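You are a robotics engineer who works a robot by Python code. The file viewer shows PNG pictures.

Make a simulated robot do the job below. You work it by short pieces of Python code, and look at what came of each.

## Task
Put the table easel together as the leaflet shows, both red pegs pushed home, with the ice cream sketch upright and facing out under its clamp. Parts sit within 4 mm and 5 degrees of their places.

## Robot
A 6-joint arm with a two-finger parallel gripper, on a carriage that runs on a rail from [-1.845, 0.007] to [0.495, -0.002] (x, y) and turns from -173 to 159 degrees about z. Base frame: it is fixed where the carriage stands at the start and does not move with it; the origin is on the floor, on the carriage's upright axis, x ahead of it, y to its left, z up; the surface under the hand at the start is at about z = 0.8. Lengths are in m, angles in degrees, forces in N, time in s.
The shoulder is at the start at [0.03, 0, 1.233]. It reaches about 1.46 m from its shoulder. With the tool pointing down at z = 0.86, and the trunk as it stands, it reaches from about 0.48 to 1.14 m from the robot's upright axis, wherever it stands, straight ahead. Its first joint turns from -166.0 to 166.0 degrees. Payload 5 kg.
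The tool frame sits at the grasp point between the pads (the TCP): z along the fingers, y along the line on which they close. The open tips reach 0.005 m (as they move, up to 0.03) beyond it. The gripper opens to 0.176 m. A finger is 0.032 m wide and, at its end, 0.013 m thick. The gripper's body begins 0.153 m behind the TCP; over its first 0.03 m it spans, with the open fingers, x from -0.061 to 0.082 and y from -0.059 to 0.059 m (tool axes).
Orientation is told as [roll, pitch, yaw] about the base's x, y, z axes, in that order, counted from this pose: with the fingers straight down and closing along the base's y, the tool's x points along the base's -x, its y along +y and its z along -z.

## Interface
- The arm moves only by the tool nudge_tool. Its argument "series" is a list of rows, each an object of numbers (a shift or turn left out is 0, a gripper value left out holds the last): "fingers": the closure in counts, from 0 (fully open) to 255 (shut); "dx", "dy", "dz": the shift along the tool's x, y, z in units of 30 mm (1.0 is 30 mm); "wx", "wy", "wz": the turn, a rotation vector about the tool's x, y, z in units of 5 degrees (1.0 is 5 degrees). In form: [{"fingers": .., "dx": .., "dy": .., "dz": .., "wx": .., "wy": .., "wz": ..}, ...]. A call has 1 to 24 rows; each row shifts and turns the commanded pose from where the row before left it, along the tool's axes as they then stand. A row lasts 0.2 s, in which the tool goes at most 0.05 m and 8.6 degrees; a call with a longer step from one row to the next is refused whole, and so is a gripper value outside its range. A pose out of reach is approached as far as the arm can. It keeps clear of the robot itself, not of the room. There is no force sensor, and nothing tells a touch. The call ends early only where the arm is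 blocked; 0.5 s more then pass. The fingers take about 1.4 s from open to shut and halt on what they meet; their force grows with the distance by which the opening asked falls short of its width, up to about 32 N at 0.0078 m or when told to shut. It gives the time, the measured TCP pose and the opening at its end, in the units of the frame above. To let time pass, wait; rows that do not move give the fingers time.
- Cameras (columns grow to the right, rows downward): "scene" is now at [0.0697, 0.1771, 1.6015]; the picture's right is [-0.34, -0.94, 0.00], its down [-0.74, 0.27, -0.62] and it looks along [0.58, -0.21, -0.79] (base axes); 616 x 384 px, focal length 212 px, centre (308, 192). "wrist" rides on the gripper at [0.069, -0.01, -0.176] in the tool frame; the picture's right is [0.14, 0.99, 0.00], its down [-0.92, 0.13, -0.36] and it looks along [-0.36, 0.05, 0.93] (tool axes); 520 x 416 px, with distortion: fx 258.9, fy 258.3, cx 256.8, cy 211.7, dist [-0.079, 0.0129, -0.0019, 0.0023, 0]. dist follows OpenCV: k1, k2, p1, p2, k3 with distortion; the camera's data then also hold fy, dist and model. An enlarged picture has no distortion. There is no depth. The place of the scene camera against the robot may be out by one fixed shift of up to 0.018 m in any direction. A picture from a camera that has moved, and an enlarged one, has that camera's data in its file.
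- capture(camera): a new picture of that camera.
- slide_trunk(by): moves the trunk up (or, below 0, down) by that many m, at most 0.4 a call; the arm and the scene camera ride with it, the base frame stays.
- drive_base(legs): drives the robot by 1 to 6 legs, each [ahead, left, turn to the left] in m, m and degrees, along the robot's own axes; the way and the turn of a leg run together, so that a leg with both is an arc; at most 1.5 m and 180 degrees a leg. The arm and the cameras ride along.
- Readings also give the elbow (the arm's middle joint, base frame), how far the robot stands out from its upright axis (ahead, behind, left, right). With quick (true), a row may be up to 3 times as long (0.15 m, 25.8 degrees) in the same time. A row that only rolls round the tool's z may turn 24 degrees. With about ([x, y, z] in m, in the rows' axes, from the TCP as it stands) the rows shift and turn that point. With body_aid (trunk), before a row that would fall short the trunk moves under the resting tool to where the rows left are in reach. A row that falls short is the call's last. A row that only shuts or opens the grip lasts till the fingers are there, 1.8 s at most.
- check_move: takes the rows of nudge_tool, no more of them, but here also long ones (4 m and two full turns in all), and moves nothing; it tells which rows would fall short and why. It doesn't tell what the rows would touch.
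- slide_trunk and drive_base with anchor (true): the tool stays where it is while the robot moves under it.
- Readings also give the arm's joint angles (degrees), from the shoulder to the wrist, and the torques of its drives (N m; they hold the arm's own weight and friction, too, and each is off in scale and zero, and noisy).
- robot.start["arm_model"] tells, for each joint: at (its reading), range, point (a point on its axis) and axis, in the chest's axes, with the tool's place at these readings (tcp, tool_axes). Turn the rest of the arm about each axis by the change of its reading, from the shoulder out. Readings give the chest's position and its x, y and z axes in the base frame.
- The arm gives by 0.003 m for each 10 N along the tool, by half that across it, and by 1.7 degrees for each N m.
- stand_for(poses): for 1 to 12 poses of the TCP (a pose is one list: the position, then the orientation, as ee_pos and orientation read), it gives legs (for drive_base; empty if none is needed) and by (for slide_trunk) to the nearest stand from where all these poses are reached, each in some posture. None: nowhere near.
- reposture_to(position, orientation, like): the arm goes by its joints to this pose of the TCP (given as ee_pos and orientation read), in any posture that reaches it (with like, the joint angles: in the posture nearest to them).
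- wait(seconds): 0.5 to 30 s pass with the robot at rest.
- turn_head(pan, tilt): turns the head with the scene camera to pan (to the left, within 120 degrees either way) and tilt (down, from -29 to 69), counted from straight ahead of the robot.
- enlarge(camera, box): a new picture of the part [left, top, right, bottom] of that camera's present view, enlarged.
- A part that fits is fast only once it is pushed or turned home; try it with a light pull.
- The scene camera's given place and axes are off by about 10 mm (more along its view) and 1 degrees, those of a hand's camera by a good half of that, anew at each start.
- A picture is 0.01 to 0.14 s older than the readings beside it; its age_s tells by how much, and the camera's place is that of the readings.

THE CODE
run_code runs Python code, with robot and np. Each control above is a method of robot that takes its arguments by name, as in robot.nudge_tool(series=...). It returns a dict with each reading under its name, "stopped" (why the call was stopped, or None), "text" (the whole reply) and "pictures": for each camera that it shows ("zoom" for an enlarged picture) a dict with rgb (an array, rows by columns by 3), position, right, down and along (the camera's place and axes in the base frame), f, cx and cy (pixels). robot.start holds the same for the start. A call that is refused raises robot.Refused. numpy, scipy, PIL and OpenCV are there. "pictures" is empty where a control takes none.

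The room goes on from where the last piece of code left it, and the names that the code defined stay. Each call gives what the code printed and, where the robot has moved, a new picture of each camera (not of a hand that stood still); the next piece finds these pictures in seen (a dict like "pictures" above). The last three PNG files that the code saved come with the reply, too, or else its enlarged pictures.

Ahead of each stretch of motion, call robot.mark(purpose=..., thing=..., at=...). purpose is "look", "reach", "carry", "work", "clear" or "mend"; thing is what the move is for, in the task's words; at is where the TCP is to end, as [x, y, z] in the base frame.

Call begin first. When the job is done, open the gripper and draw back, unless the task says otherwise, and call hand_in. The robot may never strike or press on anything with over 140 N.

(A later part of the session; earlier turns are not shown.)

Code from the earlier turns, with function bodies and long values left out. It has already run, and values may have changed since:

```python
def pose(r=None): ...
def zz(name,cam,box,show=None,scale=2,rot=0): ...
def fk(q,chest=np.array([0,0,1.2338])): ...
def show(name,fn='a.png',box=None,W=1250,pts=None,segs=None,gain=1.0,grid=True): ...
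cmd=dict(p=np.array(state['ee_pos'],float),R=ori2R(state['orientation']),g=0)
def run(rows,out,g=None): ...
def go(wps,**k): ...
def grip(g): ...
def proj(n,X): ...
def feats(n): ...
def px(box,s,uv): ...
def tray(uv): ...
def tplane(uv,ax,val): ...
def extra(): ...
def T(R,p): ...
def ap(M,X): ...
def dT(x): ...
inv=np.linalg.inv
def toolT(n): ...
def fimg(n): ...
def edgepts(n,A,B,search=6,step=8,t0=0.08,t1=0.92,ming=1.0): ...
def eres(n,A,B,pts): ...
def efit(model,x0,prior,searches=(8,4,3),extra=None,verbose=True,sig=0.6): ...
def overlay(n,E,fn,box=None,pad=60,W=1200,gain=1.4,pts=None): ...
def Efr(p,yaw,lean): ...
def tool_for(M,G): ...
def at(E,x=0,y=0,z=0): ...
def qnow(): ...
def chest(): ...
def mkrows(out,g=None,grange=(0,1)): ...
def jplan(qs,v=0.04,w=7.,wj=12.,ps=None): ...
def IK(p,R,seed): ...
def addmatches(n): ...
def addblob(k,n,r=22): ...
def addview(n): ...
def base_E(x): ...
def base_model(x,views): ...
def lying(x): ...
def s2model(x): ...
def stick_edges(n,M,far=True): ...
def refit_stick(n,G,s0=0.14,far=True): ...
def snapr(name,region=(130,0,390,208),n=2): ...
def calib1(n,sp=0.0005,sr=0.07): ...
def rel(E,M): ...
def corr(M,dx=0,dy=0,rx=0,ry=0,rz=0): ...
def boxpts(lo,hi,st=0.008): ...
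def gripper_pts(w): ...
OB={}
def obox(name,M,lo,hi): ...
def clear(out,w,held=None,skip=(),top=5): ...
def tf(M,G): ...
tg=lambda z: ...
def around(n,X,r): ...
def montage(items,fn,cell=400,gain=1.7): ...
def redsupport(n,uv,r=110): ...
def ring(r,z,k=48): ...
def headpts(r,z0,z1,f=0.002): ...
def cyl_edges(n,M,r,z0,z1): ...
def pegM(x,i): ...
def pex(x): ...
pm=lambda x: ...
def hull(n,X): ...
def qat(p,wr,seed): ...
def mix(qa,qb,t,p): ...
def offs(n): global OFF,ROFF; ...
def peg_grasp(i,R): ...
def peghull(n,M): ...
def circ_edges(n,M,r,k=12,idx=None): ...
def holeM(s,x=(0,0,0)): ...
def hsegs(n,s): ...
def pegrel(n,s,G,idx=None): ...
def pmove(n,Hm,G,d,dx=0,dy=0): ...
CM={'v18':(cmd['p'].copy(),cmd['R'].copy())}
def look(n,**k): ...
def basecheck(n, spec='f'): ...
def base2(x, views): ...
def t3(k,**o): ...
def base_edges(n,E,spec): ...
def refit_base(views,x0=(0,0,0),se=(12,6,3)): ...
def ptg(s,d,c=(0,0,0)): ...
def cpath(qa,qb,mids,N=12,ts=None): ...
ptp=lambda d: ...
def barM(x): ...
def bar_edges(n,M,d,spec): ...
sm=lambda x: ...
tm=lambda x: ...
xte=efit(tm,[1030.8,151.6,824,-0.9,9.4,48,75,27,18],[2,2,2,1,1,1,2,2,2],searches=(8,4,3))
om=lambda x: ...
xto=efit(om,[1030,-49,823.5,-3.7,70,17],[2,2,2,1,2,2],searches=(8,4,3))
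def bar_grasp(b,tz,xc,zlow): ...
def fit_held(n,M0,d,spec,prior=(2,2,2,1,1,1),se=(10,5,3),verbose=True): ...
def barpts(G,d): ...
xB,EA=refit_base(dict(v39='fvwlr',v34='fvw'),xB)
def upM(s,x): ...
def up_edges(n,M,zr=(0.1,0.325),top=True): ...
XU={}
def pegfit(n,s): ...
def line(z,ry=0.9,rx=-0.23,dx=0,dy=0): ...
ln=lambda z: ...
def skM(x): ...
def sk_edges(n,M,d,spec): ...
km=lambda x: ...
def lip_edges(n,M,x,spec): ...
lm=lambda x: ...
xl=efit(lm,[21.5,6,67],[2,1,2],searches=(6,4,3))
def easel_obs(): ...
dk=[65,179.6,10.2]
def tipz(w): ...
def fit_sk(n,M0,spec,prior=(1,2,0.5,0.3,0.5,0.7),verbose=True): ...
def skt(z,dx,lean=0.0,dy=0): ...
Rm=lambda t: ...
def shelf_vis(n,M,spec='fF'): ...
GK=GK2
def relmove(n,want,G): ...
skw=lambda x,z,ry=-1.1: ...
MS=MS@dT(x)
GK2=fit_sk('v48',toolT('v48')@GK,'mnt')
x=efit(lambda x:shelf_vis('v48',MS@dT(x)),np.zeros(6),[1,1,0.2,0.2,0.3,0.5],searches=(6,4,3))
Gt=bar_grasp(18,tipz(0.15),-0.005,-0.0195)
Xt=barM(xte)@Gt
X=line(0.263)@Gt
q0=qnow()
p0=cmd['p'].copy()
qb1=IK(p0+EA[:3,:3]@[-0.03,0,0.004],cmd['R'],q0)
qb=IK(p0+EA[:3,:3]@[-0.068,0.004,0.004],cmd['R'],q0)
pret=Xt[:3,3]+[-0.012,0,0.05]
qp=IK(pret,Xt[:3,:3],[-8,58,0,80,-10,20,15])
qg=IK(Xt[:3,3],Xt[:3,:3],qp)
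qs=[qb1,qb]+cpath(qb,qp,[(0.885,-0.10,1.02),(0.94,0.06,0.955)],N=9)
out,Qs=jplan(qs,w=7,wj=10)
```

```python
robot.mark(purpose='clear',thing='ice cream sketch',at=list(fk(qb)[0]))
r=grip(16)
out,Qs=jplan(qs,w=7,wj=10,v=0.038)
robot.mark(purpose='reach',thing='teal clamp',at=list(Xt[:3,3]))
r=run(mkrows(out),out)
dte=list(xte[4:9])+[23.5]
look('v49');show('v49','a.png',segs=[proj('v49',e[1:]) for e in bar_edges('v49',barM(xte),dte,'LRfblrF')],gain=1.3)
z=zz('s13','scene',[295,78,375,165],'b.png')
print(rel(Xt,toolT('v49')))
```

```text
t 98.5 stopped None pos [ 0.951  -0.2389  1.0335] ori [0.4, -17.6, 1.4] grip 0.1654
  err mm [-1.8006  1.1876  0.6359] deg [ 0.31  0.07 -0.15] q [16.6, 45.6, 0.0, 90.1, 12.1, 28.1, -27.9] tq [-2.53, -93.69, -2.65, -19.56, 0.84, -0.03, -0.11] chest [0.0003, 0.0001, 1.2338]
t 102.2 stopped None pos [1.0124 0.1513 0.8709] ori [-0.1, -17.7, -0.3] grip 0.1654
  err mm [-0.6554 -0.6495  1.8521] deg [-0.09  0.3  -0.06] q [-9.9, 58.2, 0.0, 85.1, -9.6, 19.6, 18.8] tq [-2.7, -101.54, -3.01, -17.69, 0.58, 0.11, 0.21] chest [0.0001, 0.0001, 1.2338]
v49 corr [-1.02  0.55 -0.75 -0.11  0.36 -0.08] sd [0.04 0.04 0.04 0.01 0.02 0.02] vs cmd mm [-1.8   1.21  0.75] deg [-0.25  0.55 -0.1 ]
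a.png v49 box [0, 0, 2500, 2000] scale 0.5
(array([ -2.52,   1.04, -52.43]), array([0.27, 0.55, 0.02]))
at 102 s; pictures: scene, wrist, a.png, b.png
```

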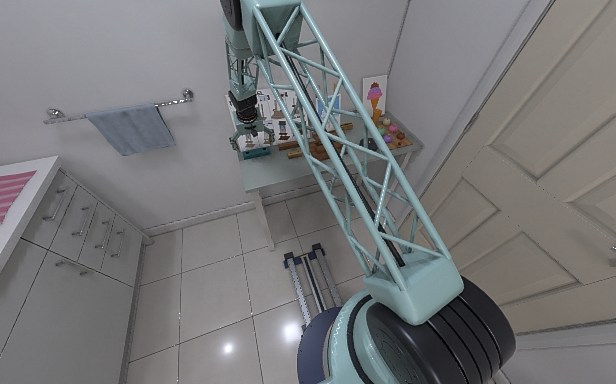

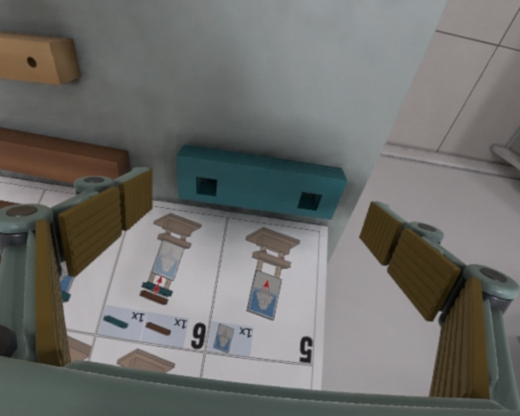

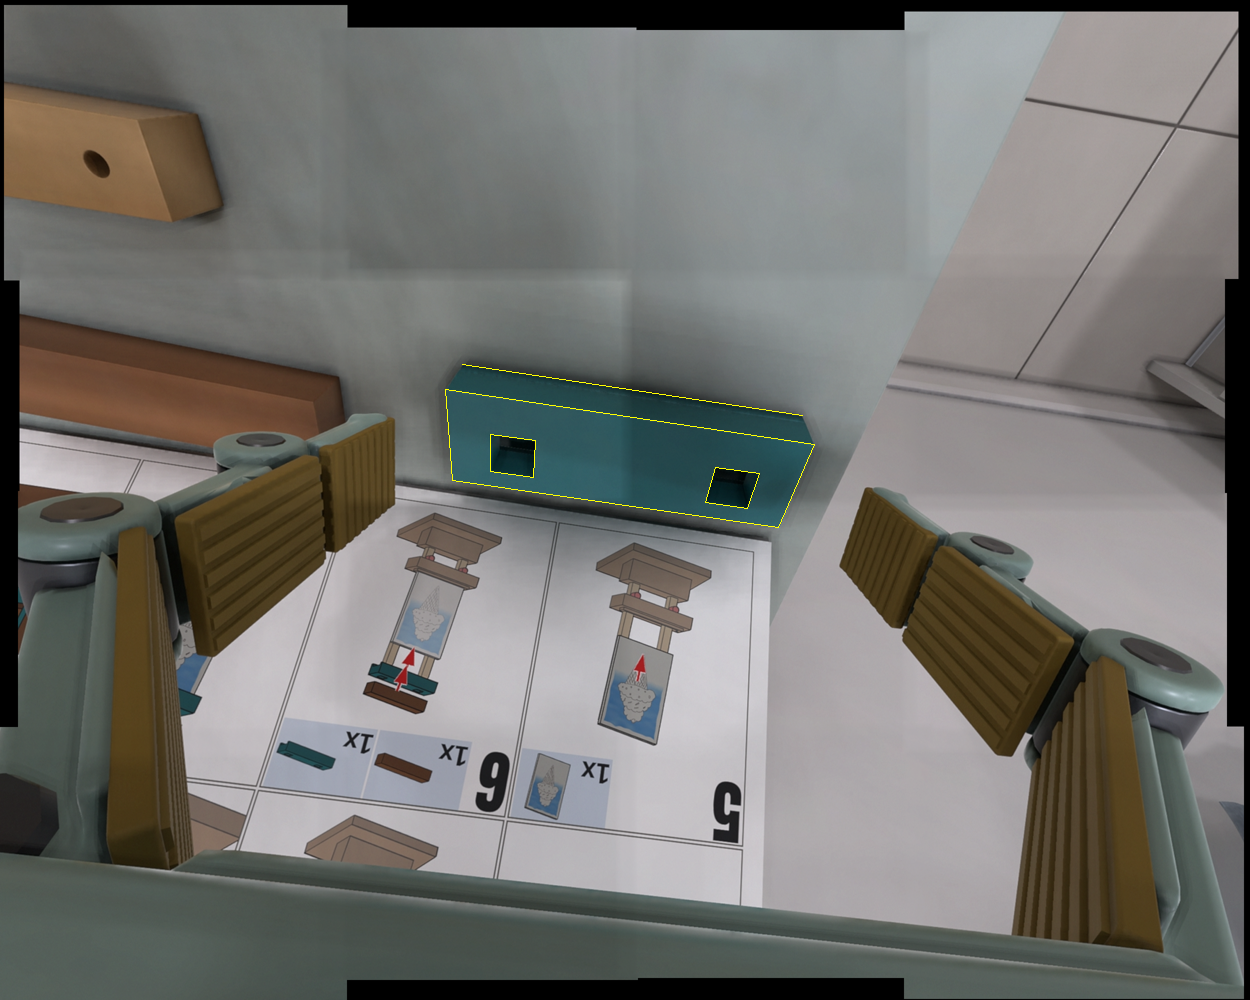

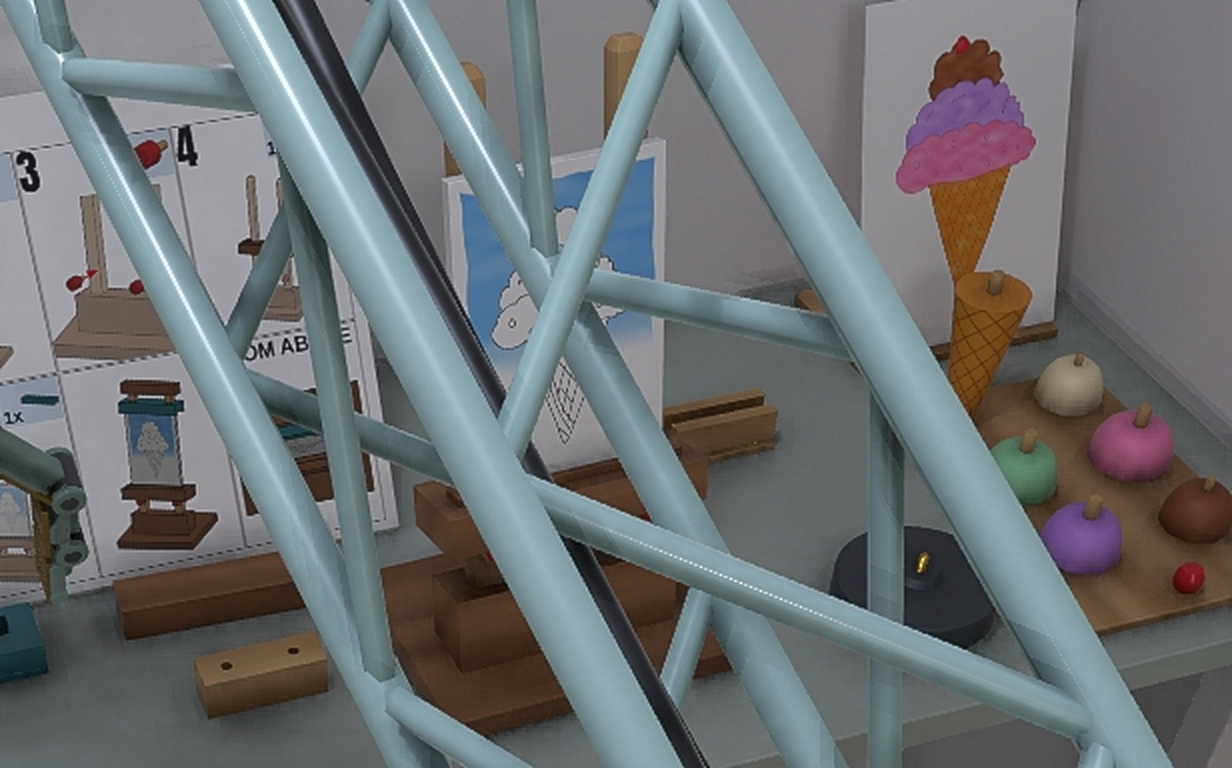

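```python
OFF=np.array([-0.0013,0.0007,0.0008])
r=go([(Xt[:3,3]-OFF,Xt[:3,:3])],v=0.02)
r=grip(85)
look('v50')
GT=fit_held('v50',barM(xte),dte,'LRfblr',prior=(2,2,0.4,0.3,0.3,1));print(GT)
overlay('v50',bar_edges('v50',toolT('v50')@GT,dte,'LRfblrF'),'a.png',pad=120,gain=1.6)
OB.pop('teal',None)
OFF=np.array([-0.0006,0.0002,0.001])
q0=qnow();q1=IK(cmd['p']+[-0.008,0,0.05],cmd['R'],q0)
qv=IK(*tf(line(0.395,dx=0.006,dy=0.085),GT),[11,40,0,70,0,60,-10]);print(q1,qv)
qs=[q1]+cpath(q1,qv,[(1.005,0.115,1.04),(0.998,0.01,1.20)])
out,Qs=jplan(qs,w=7,wj=10);print(np.array([p for p,R in out]).T)
clear(out[1:],0.15);clear(out[1:],0.15,held=barpts(GT,dte))
print(robot.check_move(series=mkrows(out))['text'])
```

```text
t 104.1 stopped None pos [1.0228 0.1519 0.8219] ori [0.1, -17.9, -0.3] grip 0.1654
  err mm [-3.5554  0.5505  3.5521] deg [0.1 0.1 0. ] q [-9.7, 62.2, 0.0, 82.6, -9.9, 17.7, 18.9] tq [-2.52, -103.73, -2.9, -15.78, 0.4, -0.37, 0.06] chest [0.0002, 0.0001, 1.2338]
t 104.8 stopped None pos [1.0229 0.1519 0.822 ] ori [0.0, -17.9, -0.2] grip 0.1503
  err mm [-3.4554  0.5505  3.6521] deg [0.   0.1  0.07] q [-9.7, 62.2, 0.0, 82.6, -10.0, 17.7, 19.0] tq [-2.43, -103.97, -3.41, -16.1, 0.46, -0.24, 0.04] chest [0.0003, 0.0001, 1.2338]
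v50 corr [ 0.55 -0.15 -0.82  0.06 -0.21  0.04] sd [0.04 0.03 0.04 0.01 0.02 0.02] vs cmd mm [-2.64  0.7   2.72] deg [ 0.02 -0.25  0.09]
x [-0.07  0.12  0.02  0.06 -0.3   0.12] 
sd [0.06 0.04 0.06 0.11 0.12 0.1 ]
res [('v50', 0.3), ('v50', -0.2), ('v50', 0.3), ('v50', -0.1), ('v50', 0.1), ('v50', 0.1), ('v50', 0.2), ('v50', 0.0), ('v50', -0.4), ('v50', 0.4), ('v50', 0.2), ('v50', -0.1)]
[[-0.9513  0.0002 -0.3082 -0.0075]
 [ 0.0005  1.     -0.0008  0.0001]
 [ 0.3082 -0.0009 -0.9513  0.0001]
 [ 0.      0.      0.      1.    ]]
a.png v50 box [680, 661, 1849, 1294] scale 1.0265
[-9.727  58.6734  0.     84.2132 -9.2049 19.6087 18.199 ] [  9.0068  45.4749   0.      59.82     0.7702  69.4669 -11.0495]
[[ 1.0214  1.019   1.014   1.0109  1.0081  1.0056  1.0036  1.0018  1.0001  0.9989  0.9981  0.9986  1.0006  1.0036  1.0074  1.0095]
 [ 0.1516  0.1513  0.1476  0.14    0.13    0.1185  0.1049  0.0885  0.0687  0.0458  0.0169 -0.0179 -0.0545 -0.0924 -0.1313 -0.1509]
 [ 0.8374  0.8765  0.9154  0.954   0.992   1.0297  1.0667  1.1025  1.1366  1.1687  1.1954  1.2139  1.2285  1.2388  1.2443  1.2449]]
clearance mm [('top', 56.8, 0), ('table', 61.0, 0), ('leaflet', 62.0, 0), ('upL', 76.3, 11), ('upR', 89.8, 14)]
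clearance mm [('leaflet', 48.5, 0), ('table', 55.1, 0), ('top', 63.0, 0), ('upL', 71.2, 12), ('upR', 90.9, 14)]
every row is in reach
at 105 s; pictures: scene, wrist, a.png
```

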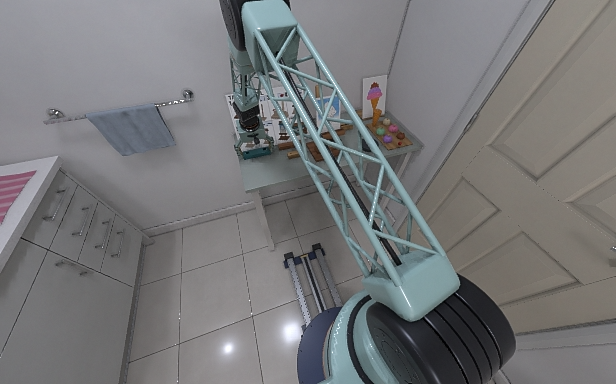

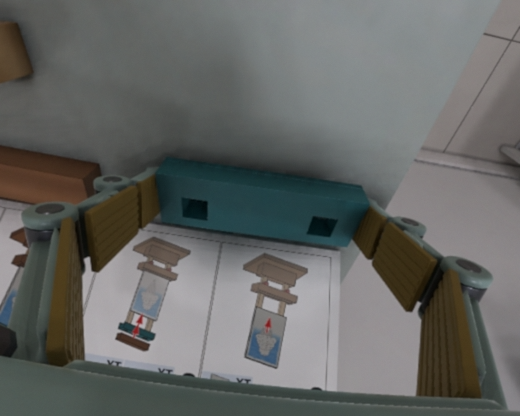

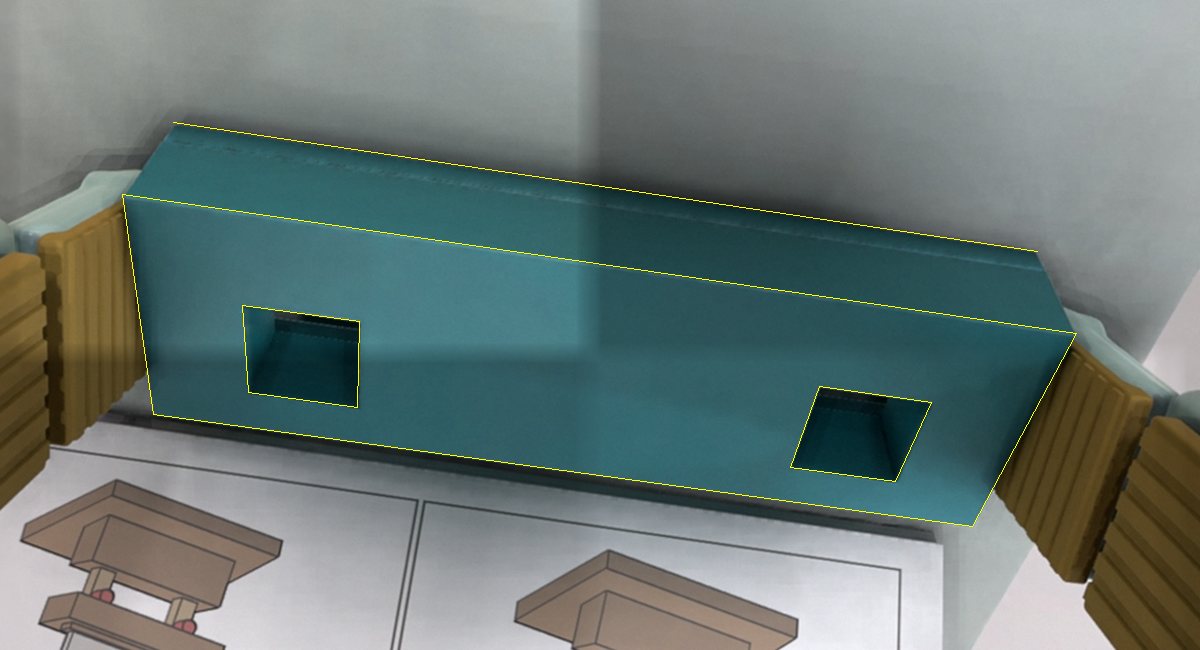

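```python
robot.mark(purpose='carry',thing='teal clamp',at=list(tf(line(0.263),GT)[0]))
r=run(mkrows(out),out)
look('v51')
GT2=fit_held('v51',toolT('v51')@GT,dte,'LRfblrF');print(rel(GT,GT2));GT=GT2
for s in(1,-1):
    XU[s]=efit(lambda x:up_edges('v51',upM(s,x),zr=(0.29,0.327)),[0,0.95],[1,1],searches=(18,8,4));print(s,ap(inv(EA)@upM(s,XU[s]),(0,0,0.335))*1000)
Mk=MS@T(np.eye(3),[-0.021,0,0])
xk2=efit(lambda x:sk_edges('v51',Mk@dT(x),dk,'lrtT'),np.zeros(6),[0.3,2,0.3,0.3,1,1],searches=(12,6,3));Mk=Mk@dT(xk2);print('sketch rel E',rel(EA,Mk),'top',ap(inv(EA)@Mk,[(0,0,0.1796),(0.0102,0,0.1796)])*1000)
overlay('v51',up_edges('v51',upM(1,XU[1]),zr=(0.29,0.327))+up_edges('v51',upM(-1,XU[-1]),zr=(0.29,0.327))+sk_edges('v51',Mk,dk,'lrtT'),'a.png',box=(560,200,1560,1000),gain=1.4)
```

```text
t 108.5 stopped None pos [ 1.0072 -0.1528  1.2454] ori [0.1, -5.4, 1.9] grip 0.1503
  err mm [-2.3396 -1.941   0.4806] deg [ 0.38 -0.1   0.12] q [9.2, 45.2, 0.0, 60.1, 1.2, 69.5, -11.5] tq [-2.22, -99.35, -3.44, -22.25, 0.77, 0.14, 0.11] chest [0.0002, 0.0002, 1.2338]
v51 corr [ 0.24 -0.76 -0.29  0.17 -0.04 -0.11] sd [0.11 0.06 0.06 0.01 0.02 0.01] vs cmd mm [-2.58 -1.75  0.76] deg [ 0.49 -0.16  0.1 ]
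x [ 0.03  0.01 -0.08 -0.04 -0.17 -0.03] 
sd [0.06 0.05 0.06 0.12 0.12 0.1 ]
res [('v51', -0.4), ('v51', -0.5), ('v51', -0.1), ('v51', -0.1), ('v51', -0.8), ('v51', -0.1), ('v51', -0.3), ('v51', -0.0), ('v51', 0.1), ('v51', -0.4), ('v51', 0.1), ('v51', 0.1), ('v51', 1.0)]
(array([ 0.03,  0.01, -0.08]), array([-0.04, -0.17, -0.03]))
x [0.24 0.88] 
sd [0.01 0.01]
res [('v51', 0.1), ('v51', -0.5), ('v51', 2.5), ('v51', -0.3)]
1 [[  4.8137  46.6643 294.9604]]
x [0.21 0.86] 
sd [0.02 0.01]
res [('v51', 0.6), ('v51', -1.0), ('v51', 1.5), ('v51', -0.4)]
-1 [[  4.7464 -49.1482 294.9621]]
x [ 0.12  1.28 -0.05  0.05 -0.36 -0.61] 
sd [0.25 0.23 0.28 0.11 0.09 0.11]
res [('v51', -0.0), ('v51', -0.1), ('v51', 1.0), ('v51', -1.0)]
sketch rel E (array([-18.66,   0.95,  63.34]), array([-0.02,  1.18, -0.6 ])) top [[-14.9797   0.9986 242.8993]
 [ -4.7824   0.8914 242.69  ]]
a.png v51 box [560, 200, 1560, 1000] scale 1.2
at 108 s; pictures: scene, wrist, a.png
```

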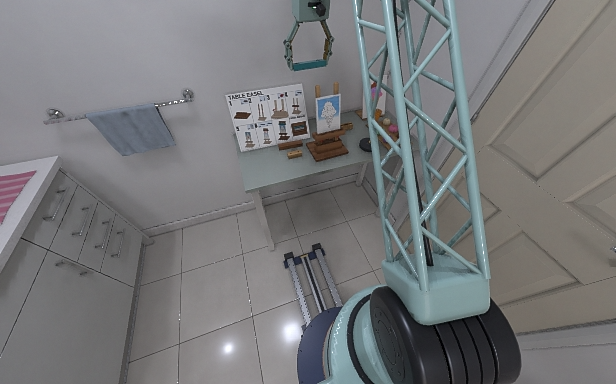

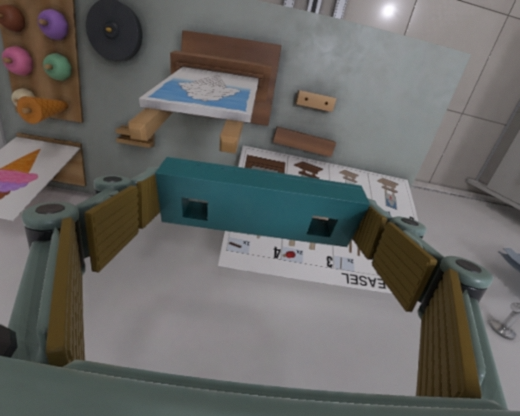

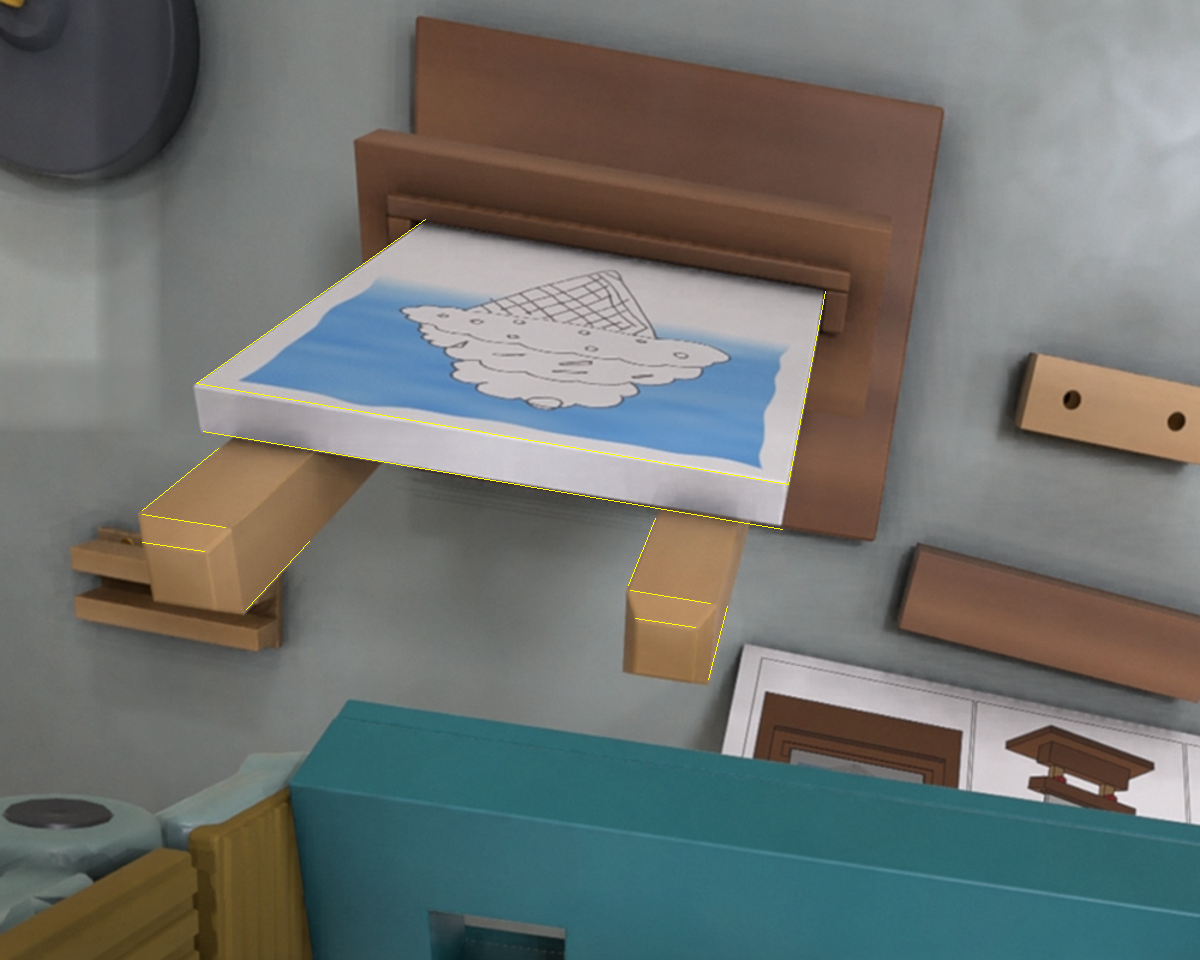

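```python
OFF=np.array([-0.0012,0.0,0.001])
lt=lambda z,**k:line(z,ry=0.87,rx=0.22,**k)
r=go([tf(lt(0.352,dy=0.018),GT),tf(lt(0.3245),GT)],v=0.025)
look('v52')
for s in(1,-1):
    XU[s]=efit(lambda x:up_edges('v52',upM(s,x),zr=(0.29,0.305),top=False)+up_edges('v51',upM(s,x),zr=(0.29,0.327)),XU[s],[1,1],searches=(6,4));print(s,ap(inv(toolT('v52')@GT)@upM(s,XU[s]),(0,0,0.335))*1000)
print(rel(lt(0.3245),toolT('v52')@GT))
overlay('v52',up_edges('v52',upM(1,XU[1]),zr=(0.285,0.327))+up_edges('v52',upM(-1,XU[-1]),zr=(0.285,0.327))+bar_edges('v52',toolT('v52')@GT,dte,'LRfblrF')+sk_edges('v52',Mk,dk,'tT'),'a.png',gain=1.5)
z=zz('s14','scene',[305,65,355,100],'b.png')
```

```text
t 110.1 stopped None pos [ 0.9886 -0.2371  1.1806] ori [0.1, -5.4, 1.9] grip 0.1503
  err mm [-2.824   2.1632  2.6698] deg [-0.11 -0.26  0.19] q [14.5, 46.8, 0.0, 65.0, 1.8, 63.0, -17.2] tq [-3.04, -99.95, -3.34, -22.86, 0.71, 0.32, 0.01] chest [0.0002, 0.0001, 1.2338]
v52 corr [-0.03 -1.2  -0.93  0.06  0.07 -0.01] sd [0.08 0.05 0.05 0.01 0.02 0.01] vs cmd mm [-2.83  1.33  1.56] deg [-0.04 -0.28  0.22]
x [0.22 0.86] 
sd [0.01 0.01]
res [None, ('v52', -1.1), ('v51', 0.4), ('v51', -0.2), ('v51', 2.8), ('v51', -0.0)]
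1 [[  1.666   46.6079 -29.8448]]
x [0.19 0.86] 
sd [0.01 0.01]
res [('v52', -0.0), None, ('v51', 0.8), ('v51', -0.8), ('v51', 1.6), ('v51', -0.3)]
-1 [[  1.308  -49.2221 -29.6317]]
(array([-1.68,  1.41,  0.23]), array([-0.09, -0.28,  0.21]))
a.png v52 box [741, 642, 1789, 1234] scale 1.145
at 110 s; pictures: scene, wrist, a.png, b.png
```

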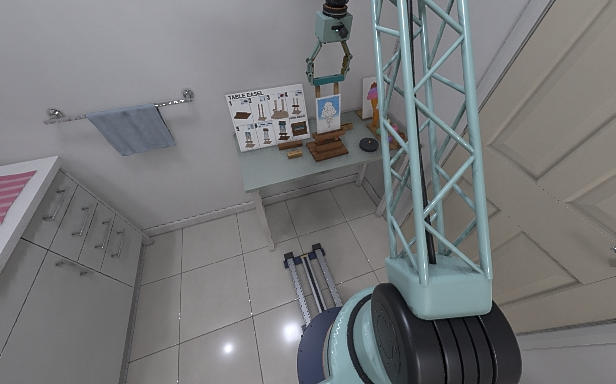

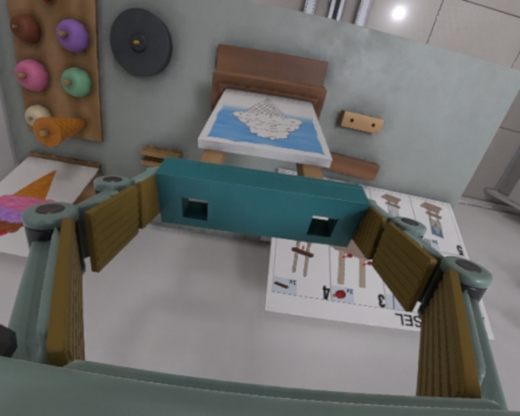

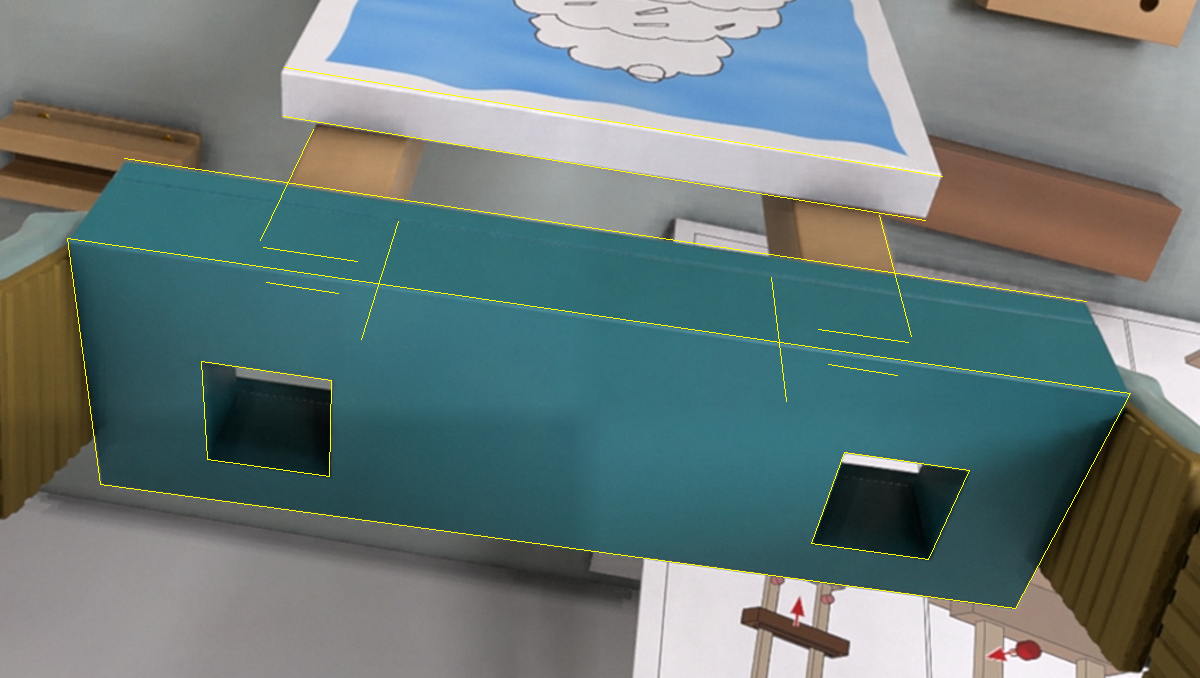

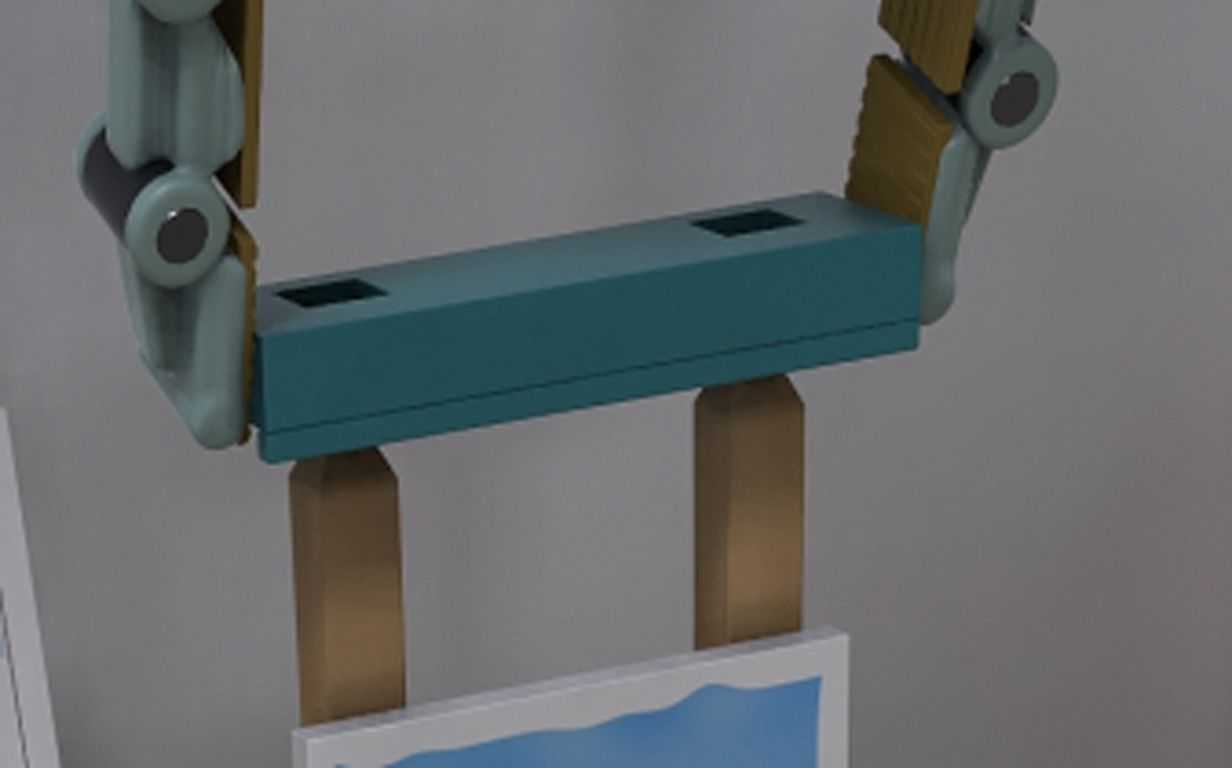

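```python
OFF=np.array([-0.0022,0.0006,0.0015])
robot.mark(purpose='work',thing='teal clamp down onto the sketch',at=list(tf(lt(0.2615),GT)[0]))
tt=lambda z,**k:tf(lt(z,**k)@dT([0,0,0,0,0.1,-0.1]),GT)
r=go([tt(0.319),tt(0.301)],v=0.005)
e=pose()[0]-cmd['p']-OFF;print(e)
if e[2]<0.003: r=go([tt(0.2695,dx=-0.0004)],v=0.008)
look('v53')
GT2=fit_held('v53',toolT('v53')@GT,dte,'fblrF',verbose=False);print('slip',rel(GT,GT2));print(rel(EA,toolT('v53')@GT),'sketch top in clamp',ap(inv(toolT('v53')@GT)@Mk,[(0,0,0.1796)])*1000)
overlay('v53',bar_edges('v53',toolT('v53')@GT,dte,'fblrF')+sk_edges('v53',Mk,dk,'lrt'),'a.png',gain=1.5)
z=zz('s15','scene',[305,75,355,110],'b.png')
```

```text
t 111.7 stopped None pos [ 0.9853 -0.2393  1.1551] ori [0.1, -5.2, 1.4] grip 0.1503
  err mm [-1.9828  0.6184  0.5875] deg [-0.09 -0.16 -0.21] q [14.5, 47.4, 0.0, 67.0, 1.7, 60.7, -16.8] tq [-3.2, -102.4, -2.64, -23.44, 0.67, 0.25, 0.0] chest [0.0004, 0.0001, 1.2338]
[ 0.0002  0.     -0.0009]
t 113.1 stopped None pos [ 0.9783 -0.2397  1.1246] ori [0.1, -5.2, 1.4] grip 0.1503
  err mm [-1.703   0.3212  0.7373] deg [-0.09 -0.16 -0.21] q [14.7, 47.9, 0.0, 69.7, 1.8, 57.4, -17.1] tq [-3.28, -101.93, -2.77, -21.54, 0.7, 0.16, 0.15] chest [0.0003, 0.0001, 1.2338]
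v53 corr [ 0.27 -0.37  0.83  0.04 -0.11 -0.  ] sd [0.06 0.03 0.04 0.   0.01 0.  ] vs cmd mm [-0.9   0.69  1.31] deg [-0.09 -0.19 -0.13]
slip (array([ 0.37, -0.07, -0.14]), array([0.07, 0.82, 0.06]))
(array([  5.3 ,  -1.08, 269.57]), array([ 0.15,  0.78, -0.24])) sketch top in clamp [[-19.924   1.918 -26.954]]
a.png v53 box [741, 466, 1789, 1234] scale 1.145
at 113 s; pictures: scene, wrist, a.png, b.png
```

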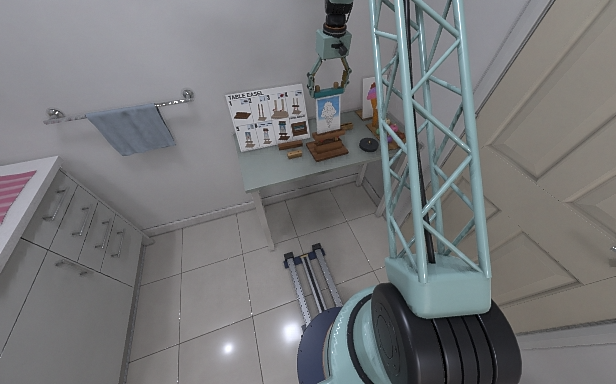

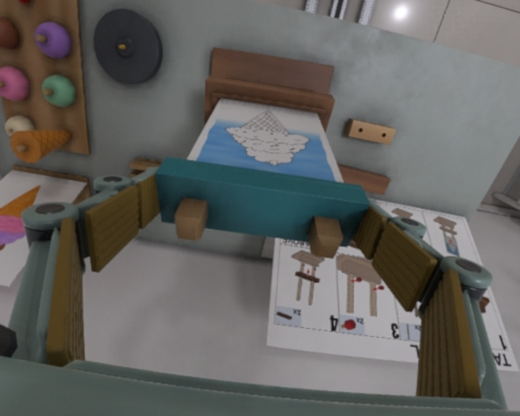

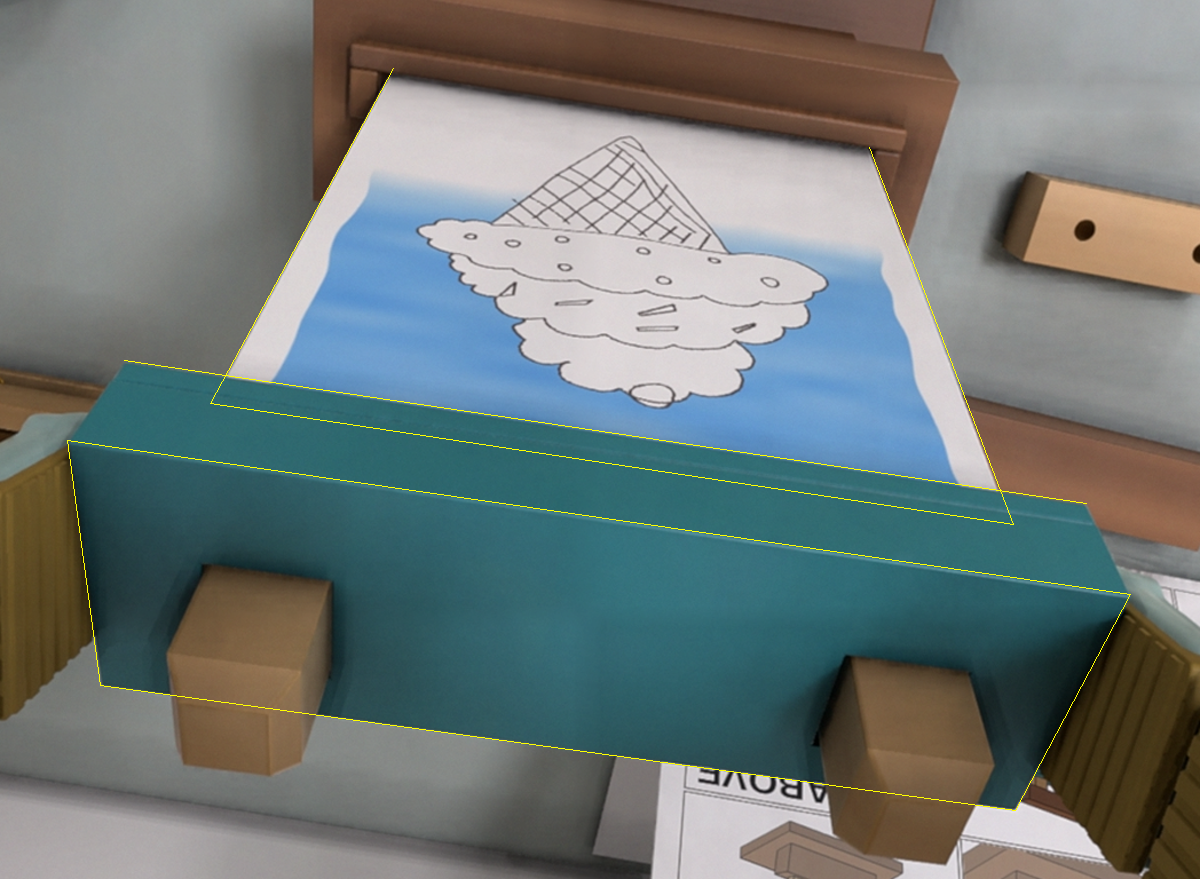

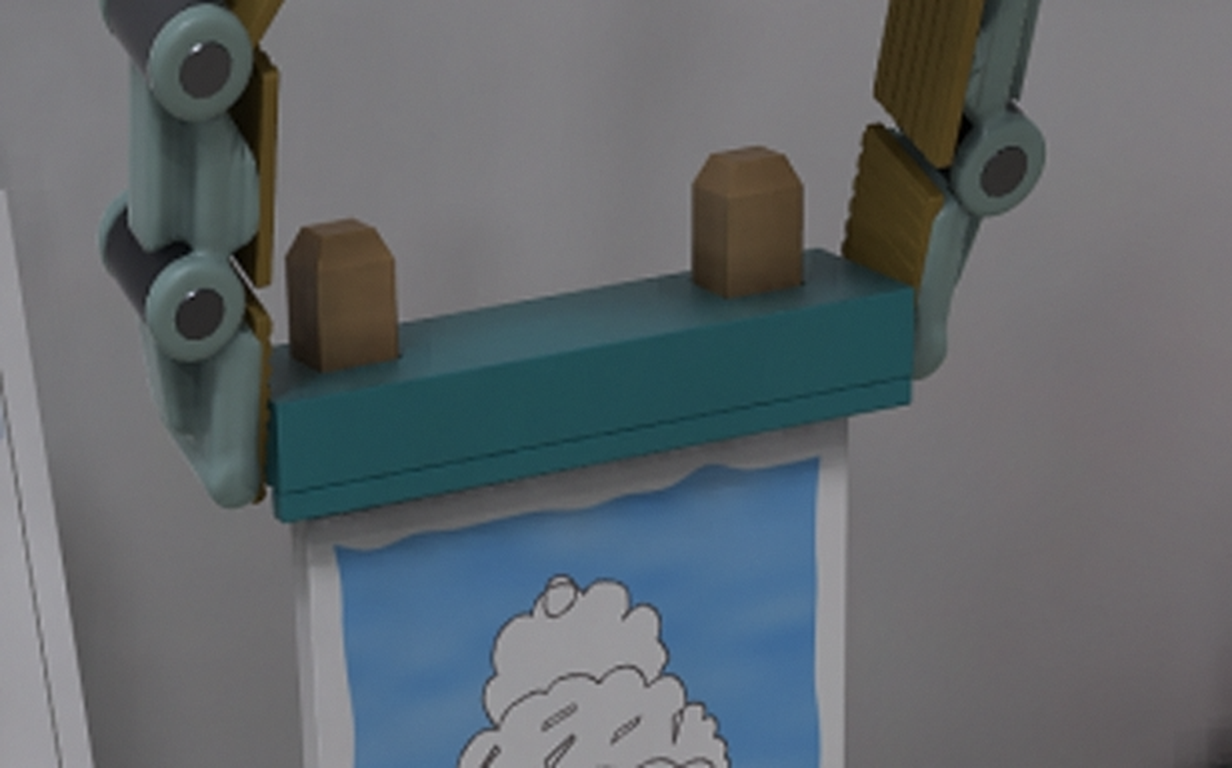

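```python
r=go([tt(0.2595,dx=-0.0012)],v=0.0035)
look('v54')
print(rel(EA,toolT('v54')@GT),'sketch top in clamp',ap(inv(toolT('v54')@GT)@Mk,[(0,0,0.1796)])*1000)
overlay('v54',bar_edges('v54',toolT('v54')@GT,dte,'fblrF')+sk_edges('v54',Mk,dk,'lrt'),'a.png',gain=1.5)
z=zz('s16','scene',[305,75,355,110],'b.png')
```

```text
t 114.7 stopped None pos [ 0.9767 -0.2401  1.1164] ori [0.0, -5.2, 1.4] grip 0.1503
  err mm [-0.3356 -0.026   2.1201] deg [-0.19 -0.16 -0.22] q [14.7, 48.0, 0.0, 70.6, 1.8, 56.4, -17.1] tq [-2.59, -96.98, -3.42, -21.18, 0.6, 0.4, 0.01] chest [0.0002, 0.0001, 1.2338]
v54 corr [-0.17  0.52  0.2   0.05  0.04  0.03] sd [0.06 0.03 0.04 0.   0.01 0.  ] vs cmd mm [-0.65  1.23  2.86] deg [-0.22 -0.19 -0.17]
(array([  4.3 ,  -0.51, 261.16]), array([ 0.03,  0.79, -0.31])) sketch top in clamp [[-19.033    1.398  -18.5246]]
a.png v54 box [741, 477, 1789, 1234] scale 1.145
at 115 s; pictures: scene, wrist, a.png, b.png
```

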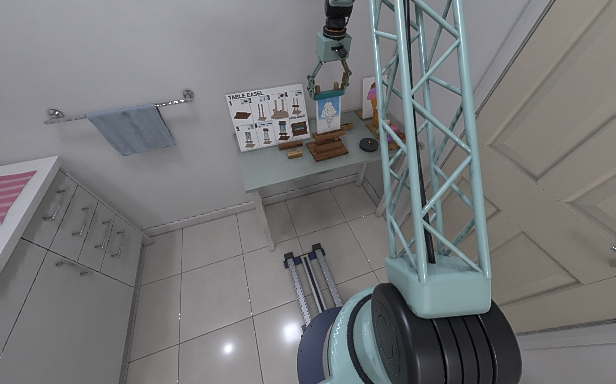

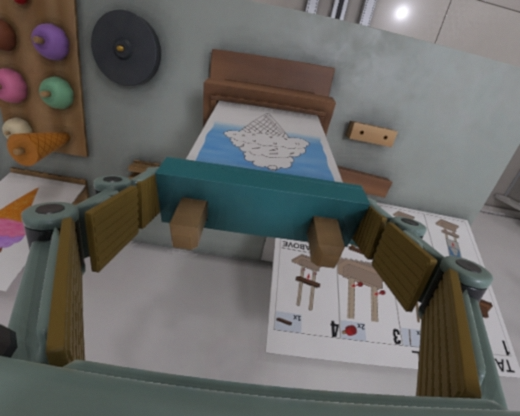

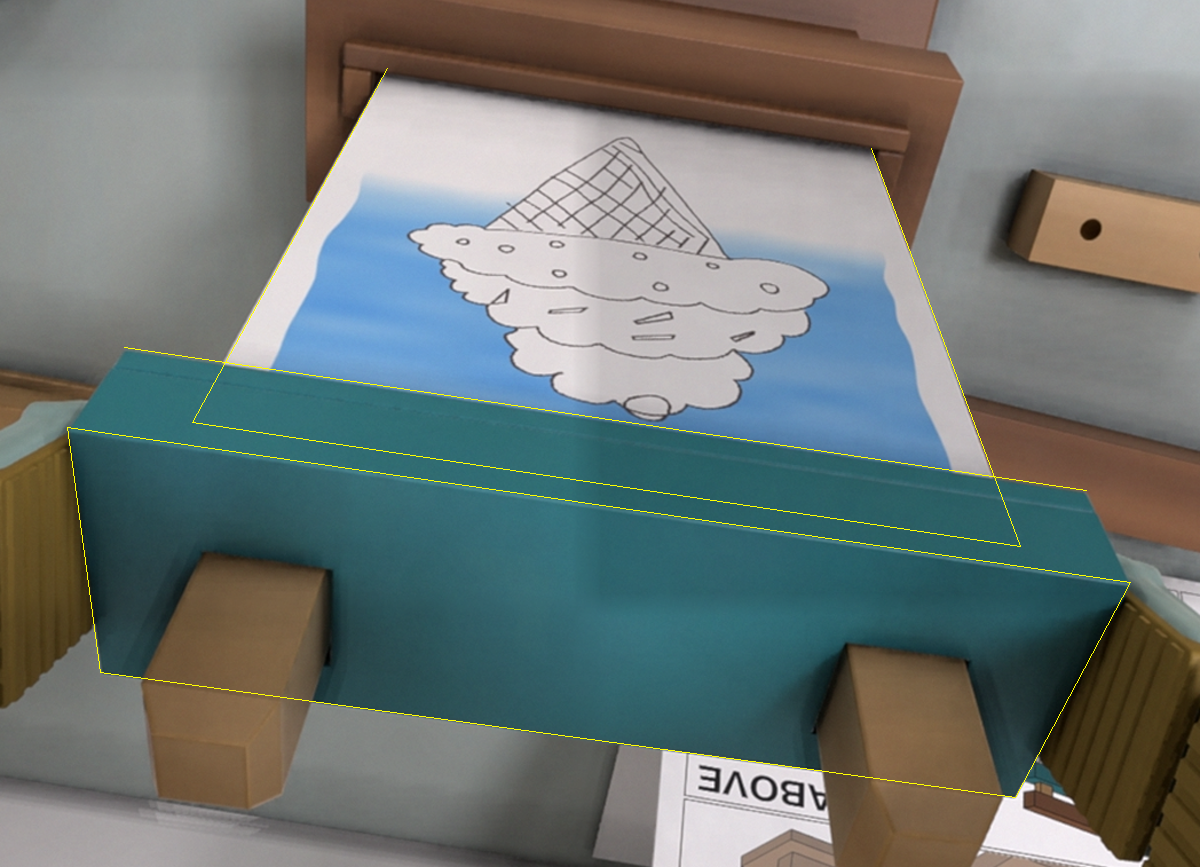

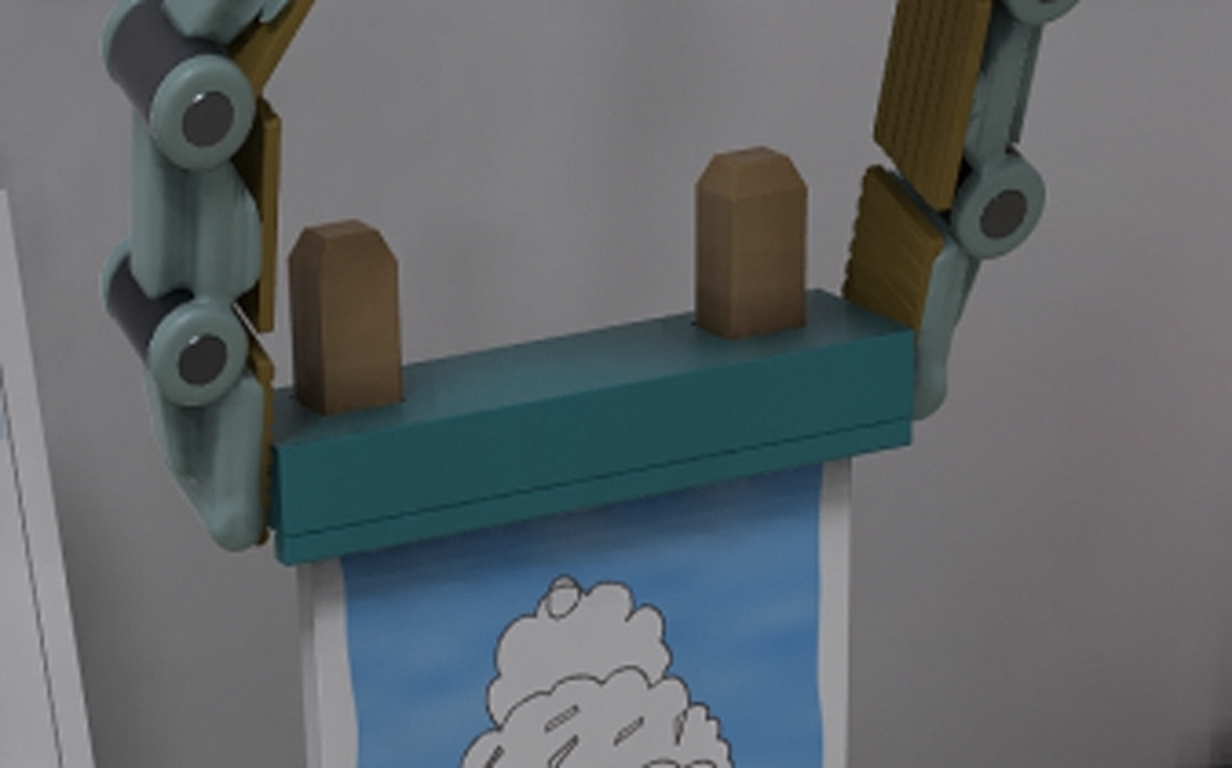

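```python
def plM(x): return Efr([x[0]*1e-3,x[1]*1e-3,x[2]*1e-3],x[3],0)
def pl_edges(n,x,spec):
    a,b=x[4]*1e-3,x[5]*1e-3
    D=dict(f=[(-a,-b,0),(-a,b,0)],l=[(-a,b,0),(a,b,0)],r=[(-a,-b,0),(a,-b,0)],b=[(a,0.06,0),(a,b,0)],B=[(a,-0.02,0),(a,0.02,0)])
    return [(n,*ap(plM(x),D[c])) for c in spec]
pv_=dict(v39='lrbB',v41='flrbB',v40='lrbB',v51='fl',v42='f')
xpl=efit(lambda x:sum([pl_edges(n,x,s) for n,s in pv_.items()],[]),[931,-239.8,820,1.76,80,100],[4,2,2,1,3,3],searches=(10,5,3))
overlay('v41',pl_edges('v41',xpl,'flrbB'),'a.png',W=900)
obox('plate',plM(xpl),[-xpl[4]*1e-3,-xpl[5]*1e-3,-0.02],[xpl[4]*1e-3,xpl[5]*1e-3,0])
obox('teal',line(0.261,ry=0.9,rx=0.1),[-0.0275,-0.075,-0.024],[0.018,0.075,0])
obox('shelf',MS,[-0.04,-0.085,-0.026],[0.018,0.085,0.0])
for b_,xc in((12,0.0),(8,0.002),(6,0.003)):
    Go=bar_grasp(b_,tipz(0.14),xc,-0.0195);Xo=barM(xto)@Go;print(b_,Xo[:3,3]);clear([(Xo[:3,3],Xo[:3,:3])],0.150,top=6)
```

```text
x [ 932.18 -239.59  817.41    1.75   81.12  100.09] 
sd [0.08 0.05 0.37 0.04 0.05 0.08]
res [('v39', 0.2), ('v39', -0.3), ('v39', -0.1), ('v39', -0.3), ('v41', 0.1), ('v41', 0.0), ('v41', 0.2), ('v41', 0.2), ('v41', 0.2), ('v40', -0.2), ('v40', 0.1), ('v40', 0.1), ('v40', 0.0), ('v51', 0.3), ('v51', -0.0), ('v42', -0.1)]
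a.png v41 box [989, 0, 1708, 674] scale 1.2517
12 [ 1.0288 -0.0488  0.8211]
clearance mm [('plate', 1.2, 0), ('top', 5.0, 0), ('table', 7.1, 0), ('leaflet', 20.1, 0), ('shelf', 24.0, 0), ('pegL', 36.8, 0)]
8 [ 1.0312 -0.0489  0.8202]
clearance mm [('plate', 1.3, 0), ('top', 5.0, 0), ('table', 7.1, 0), ('leaflet', 17.4, 0), ('shelf', 33.6, 0), ('pegL', 43.7, 0)]
6 [ 1.0324 -0.049   0.8197]
clearance mm [('plate', 1.8, 0), ('top', 5.0, 0), ('table', 7.1, 0), ('leaflet', 16.1, 0), ('shelf', 38.4, 0), ('pegL', 47.1, 0)]
at 115 s; pictures: a.png
```

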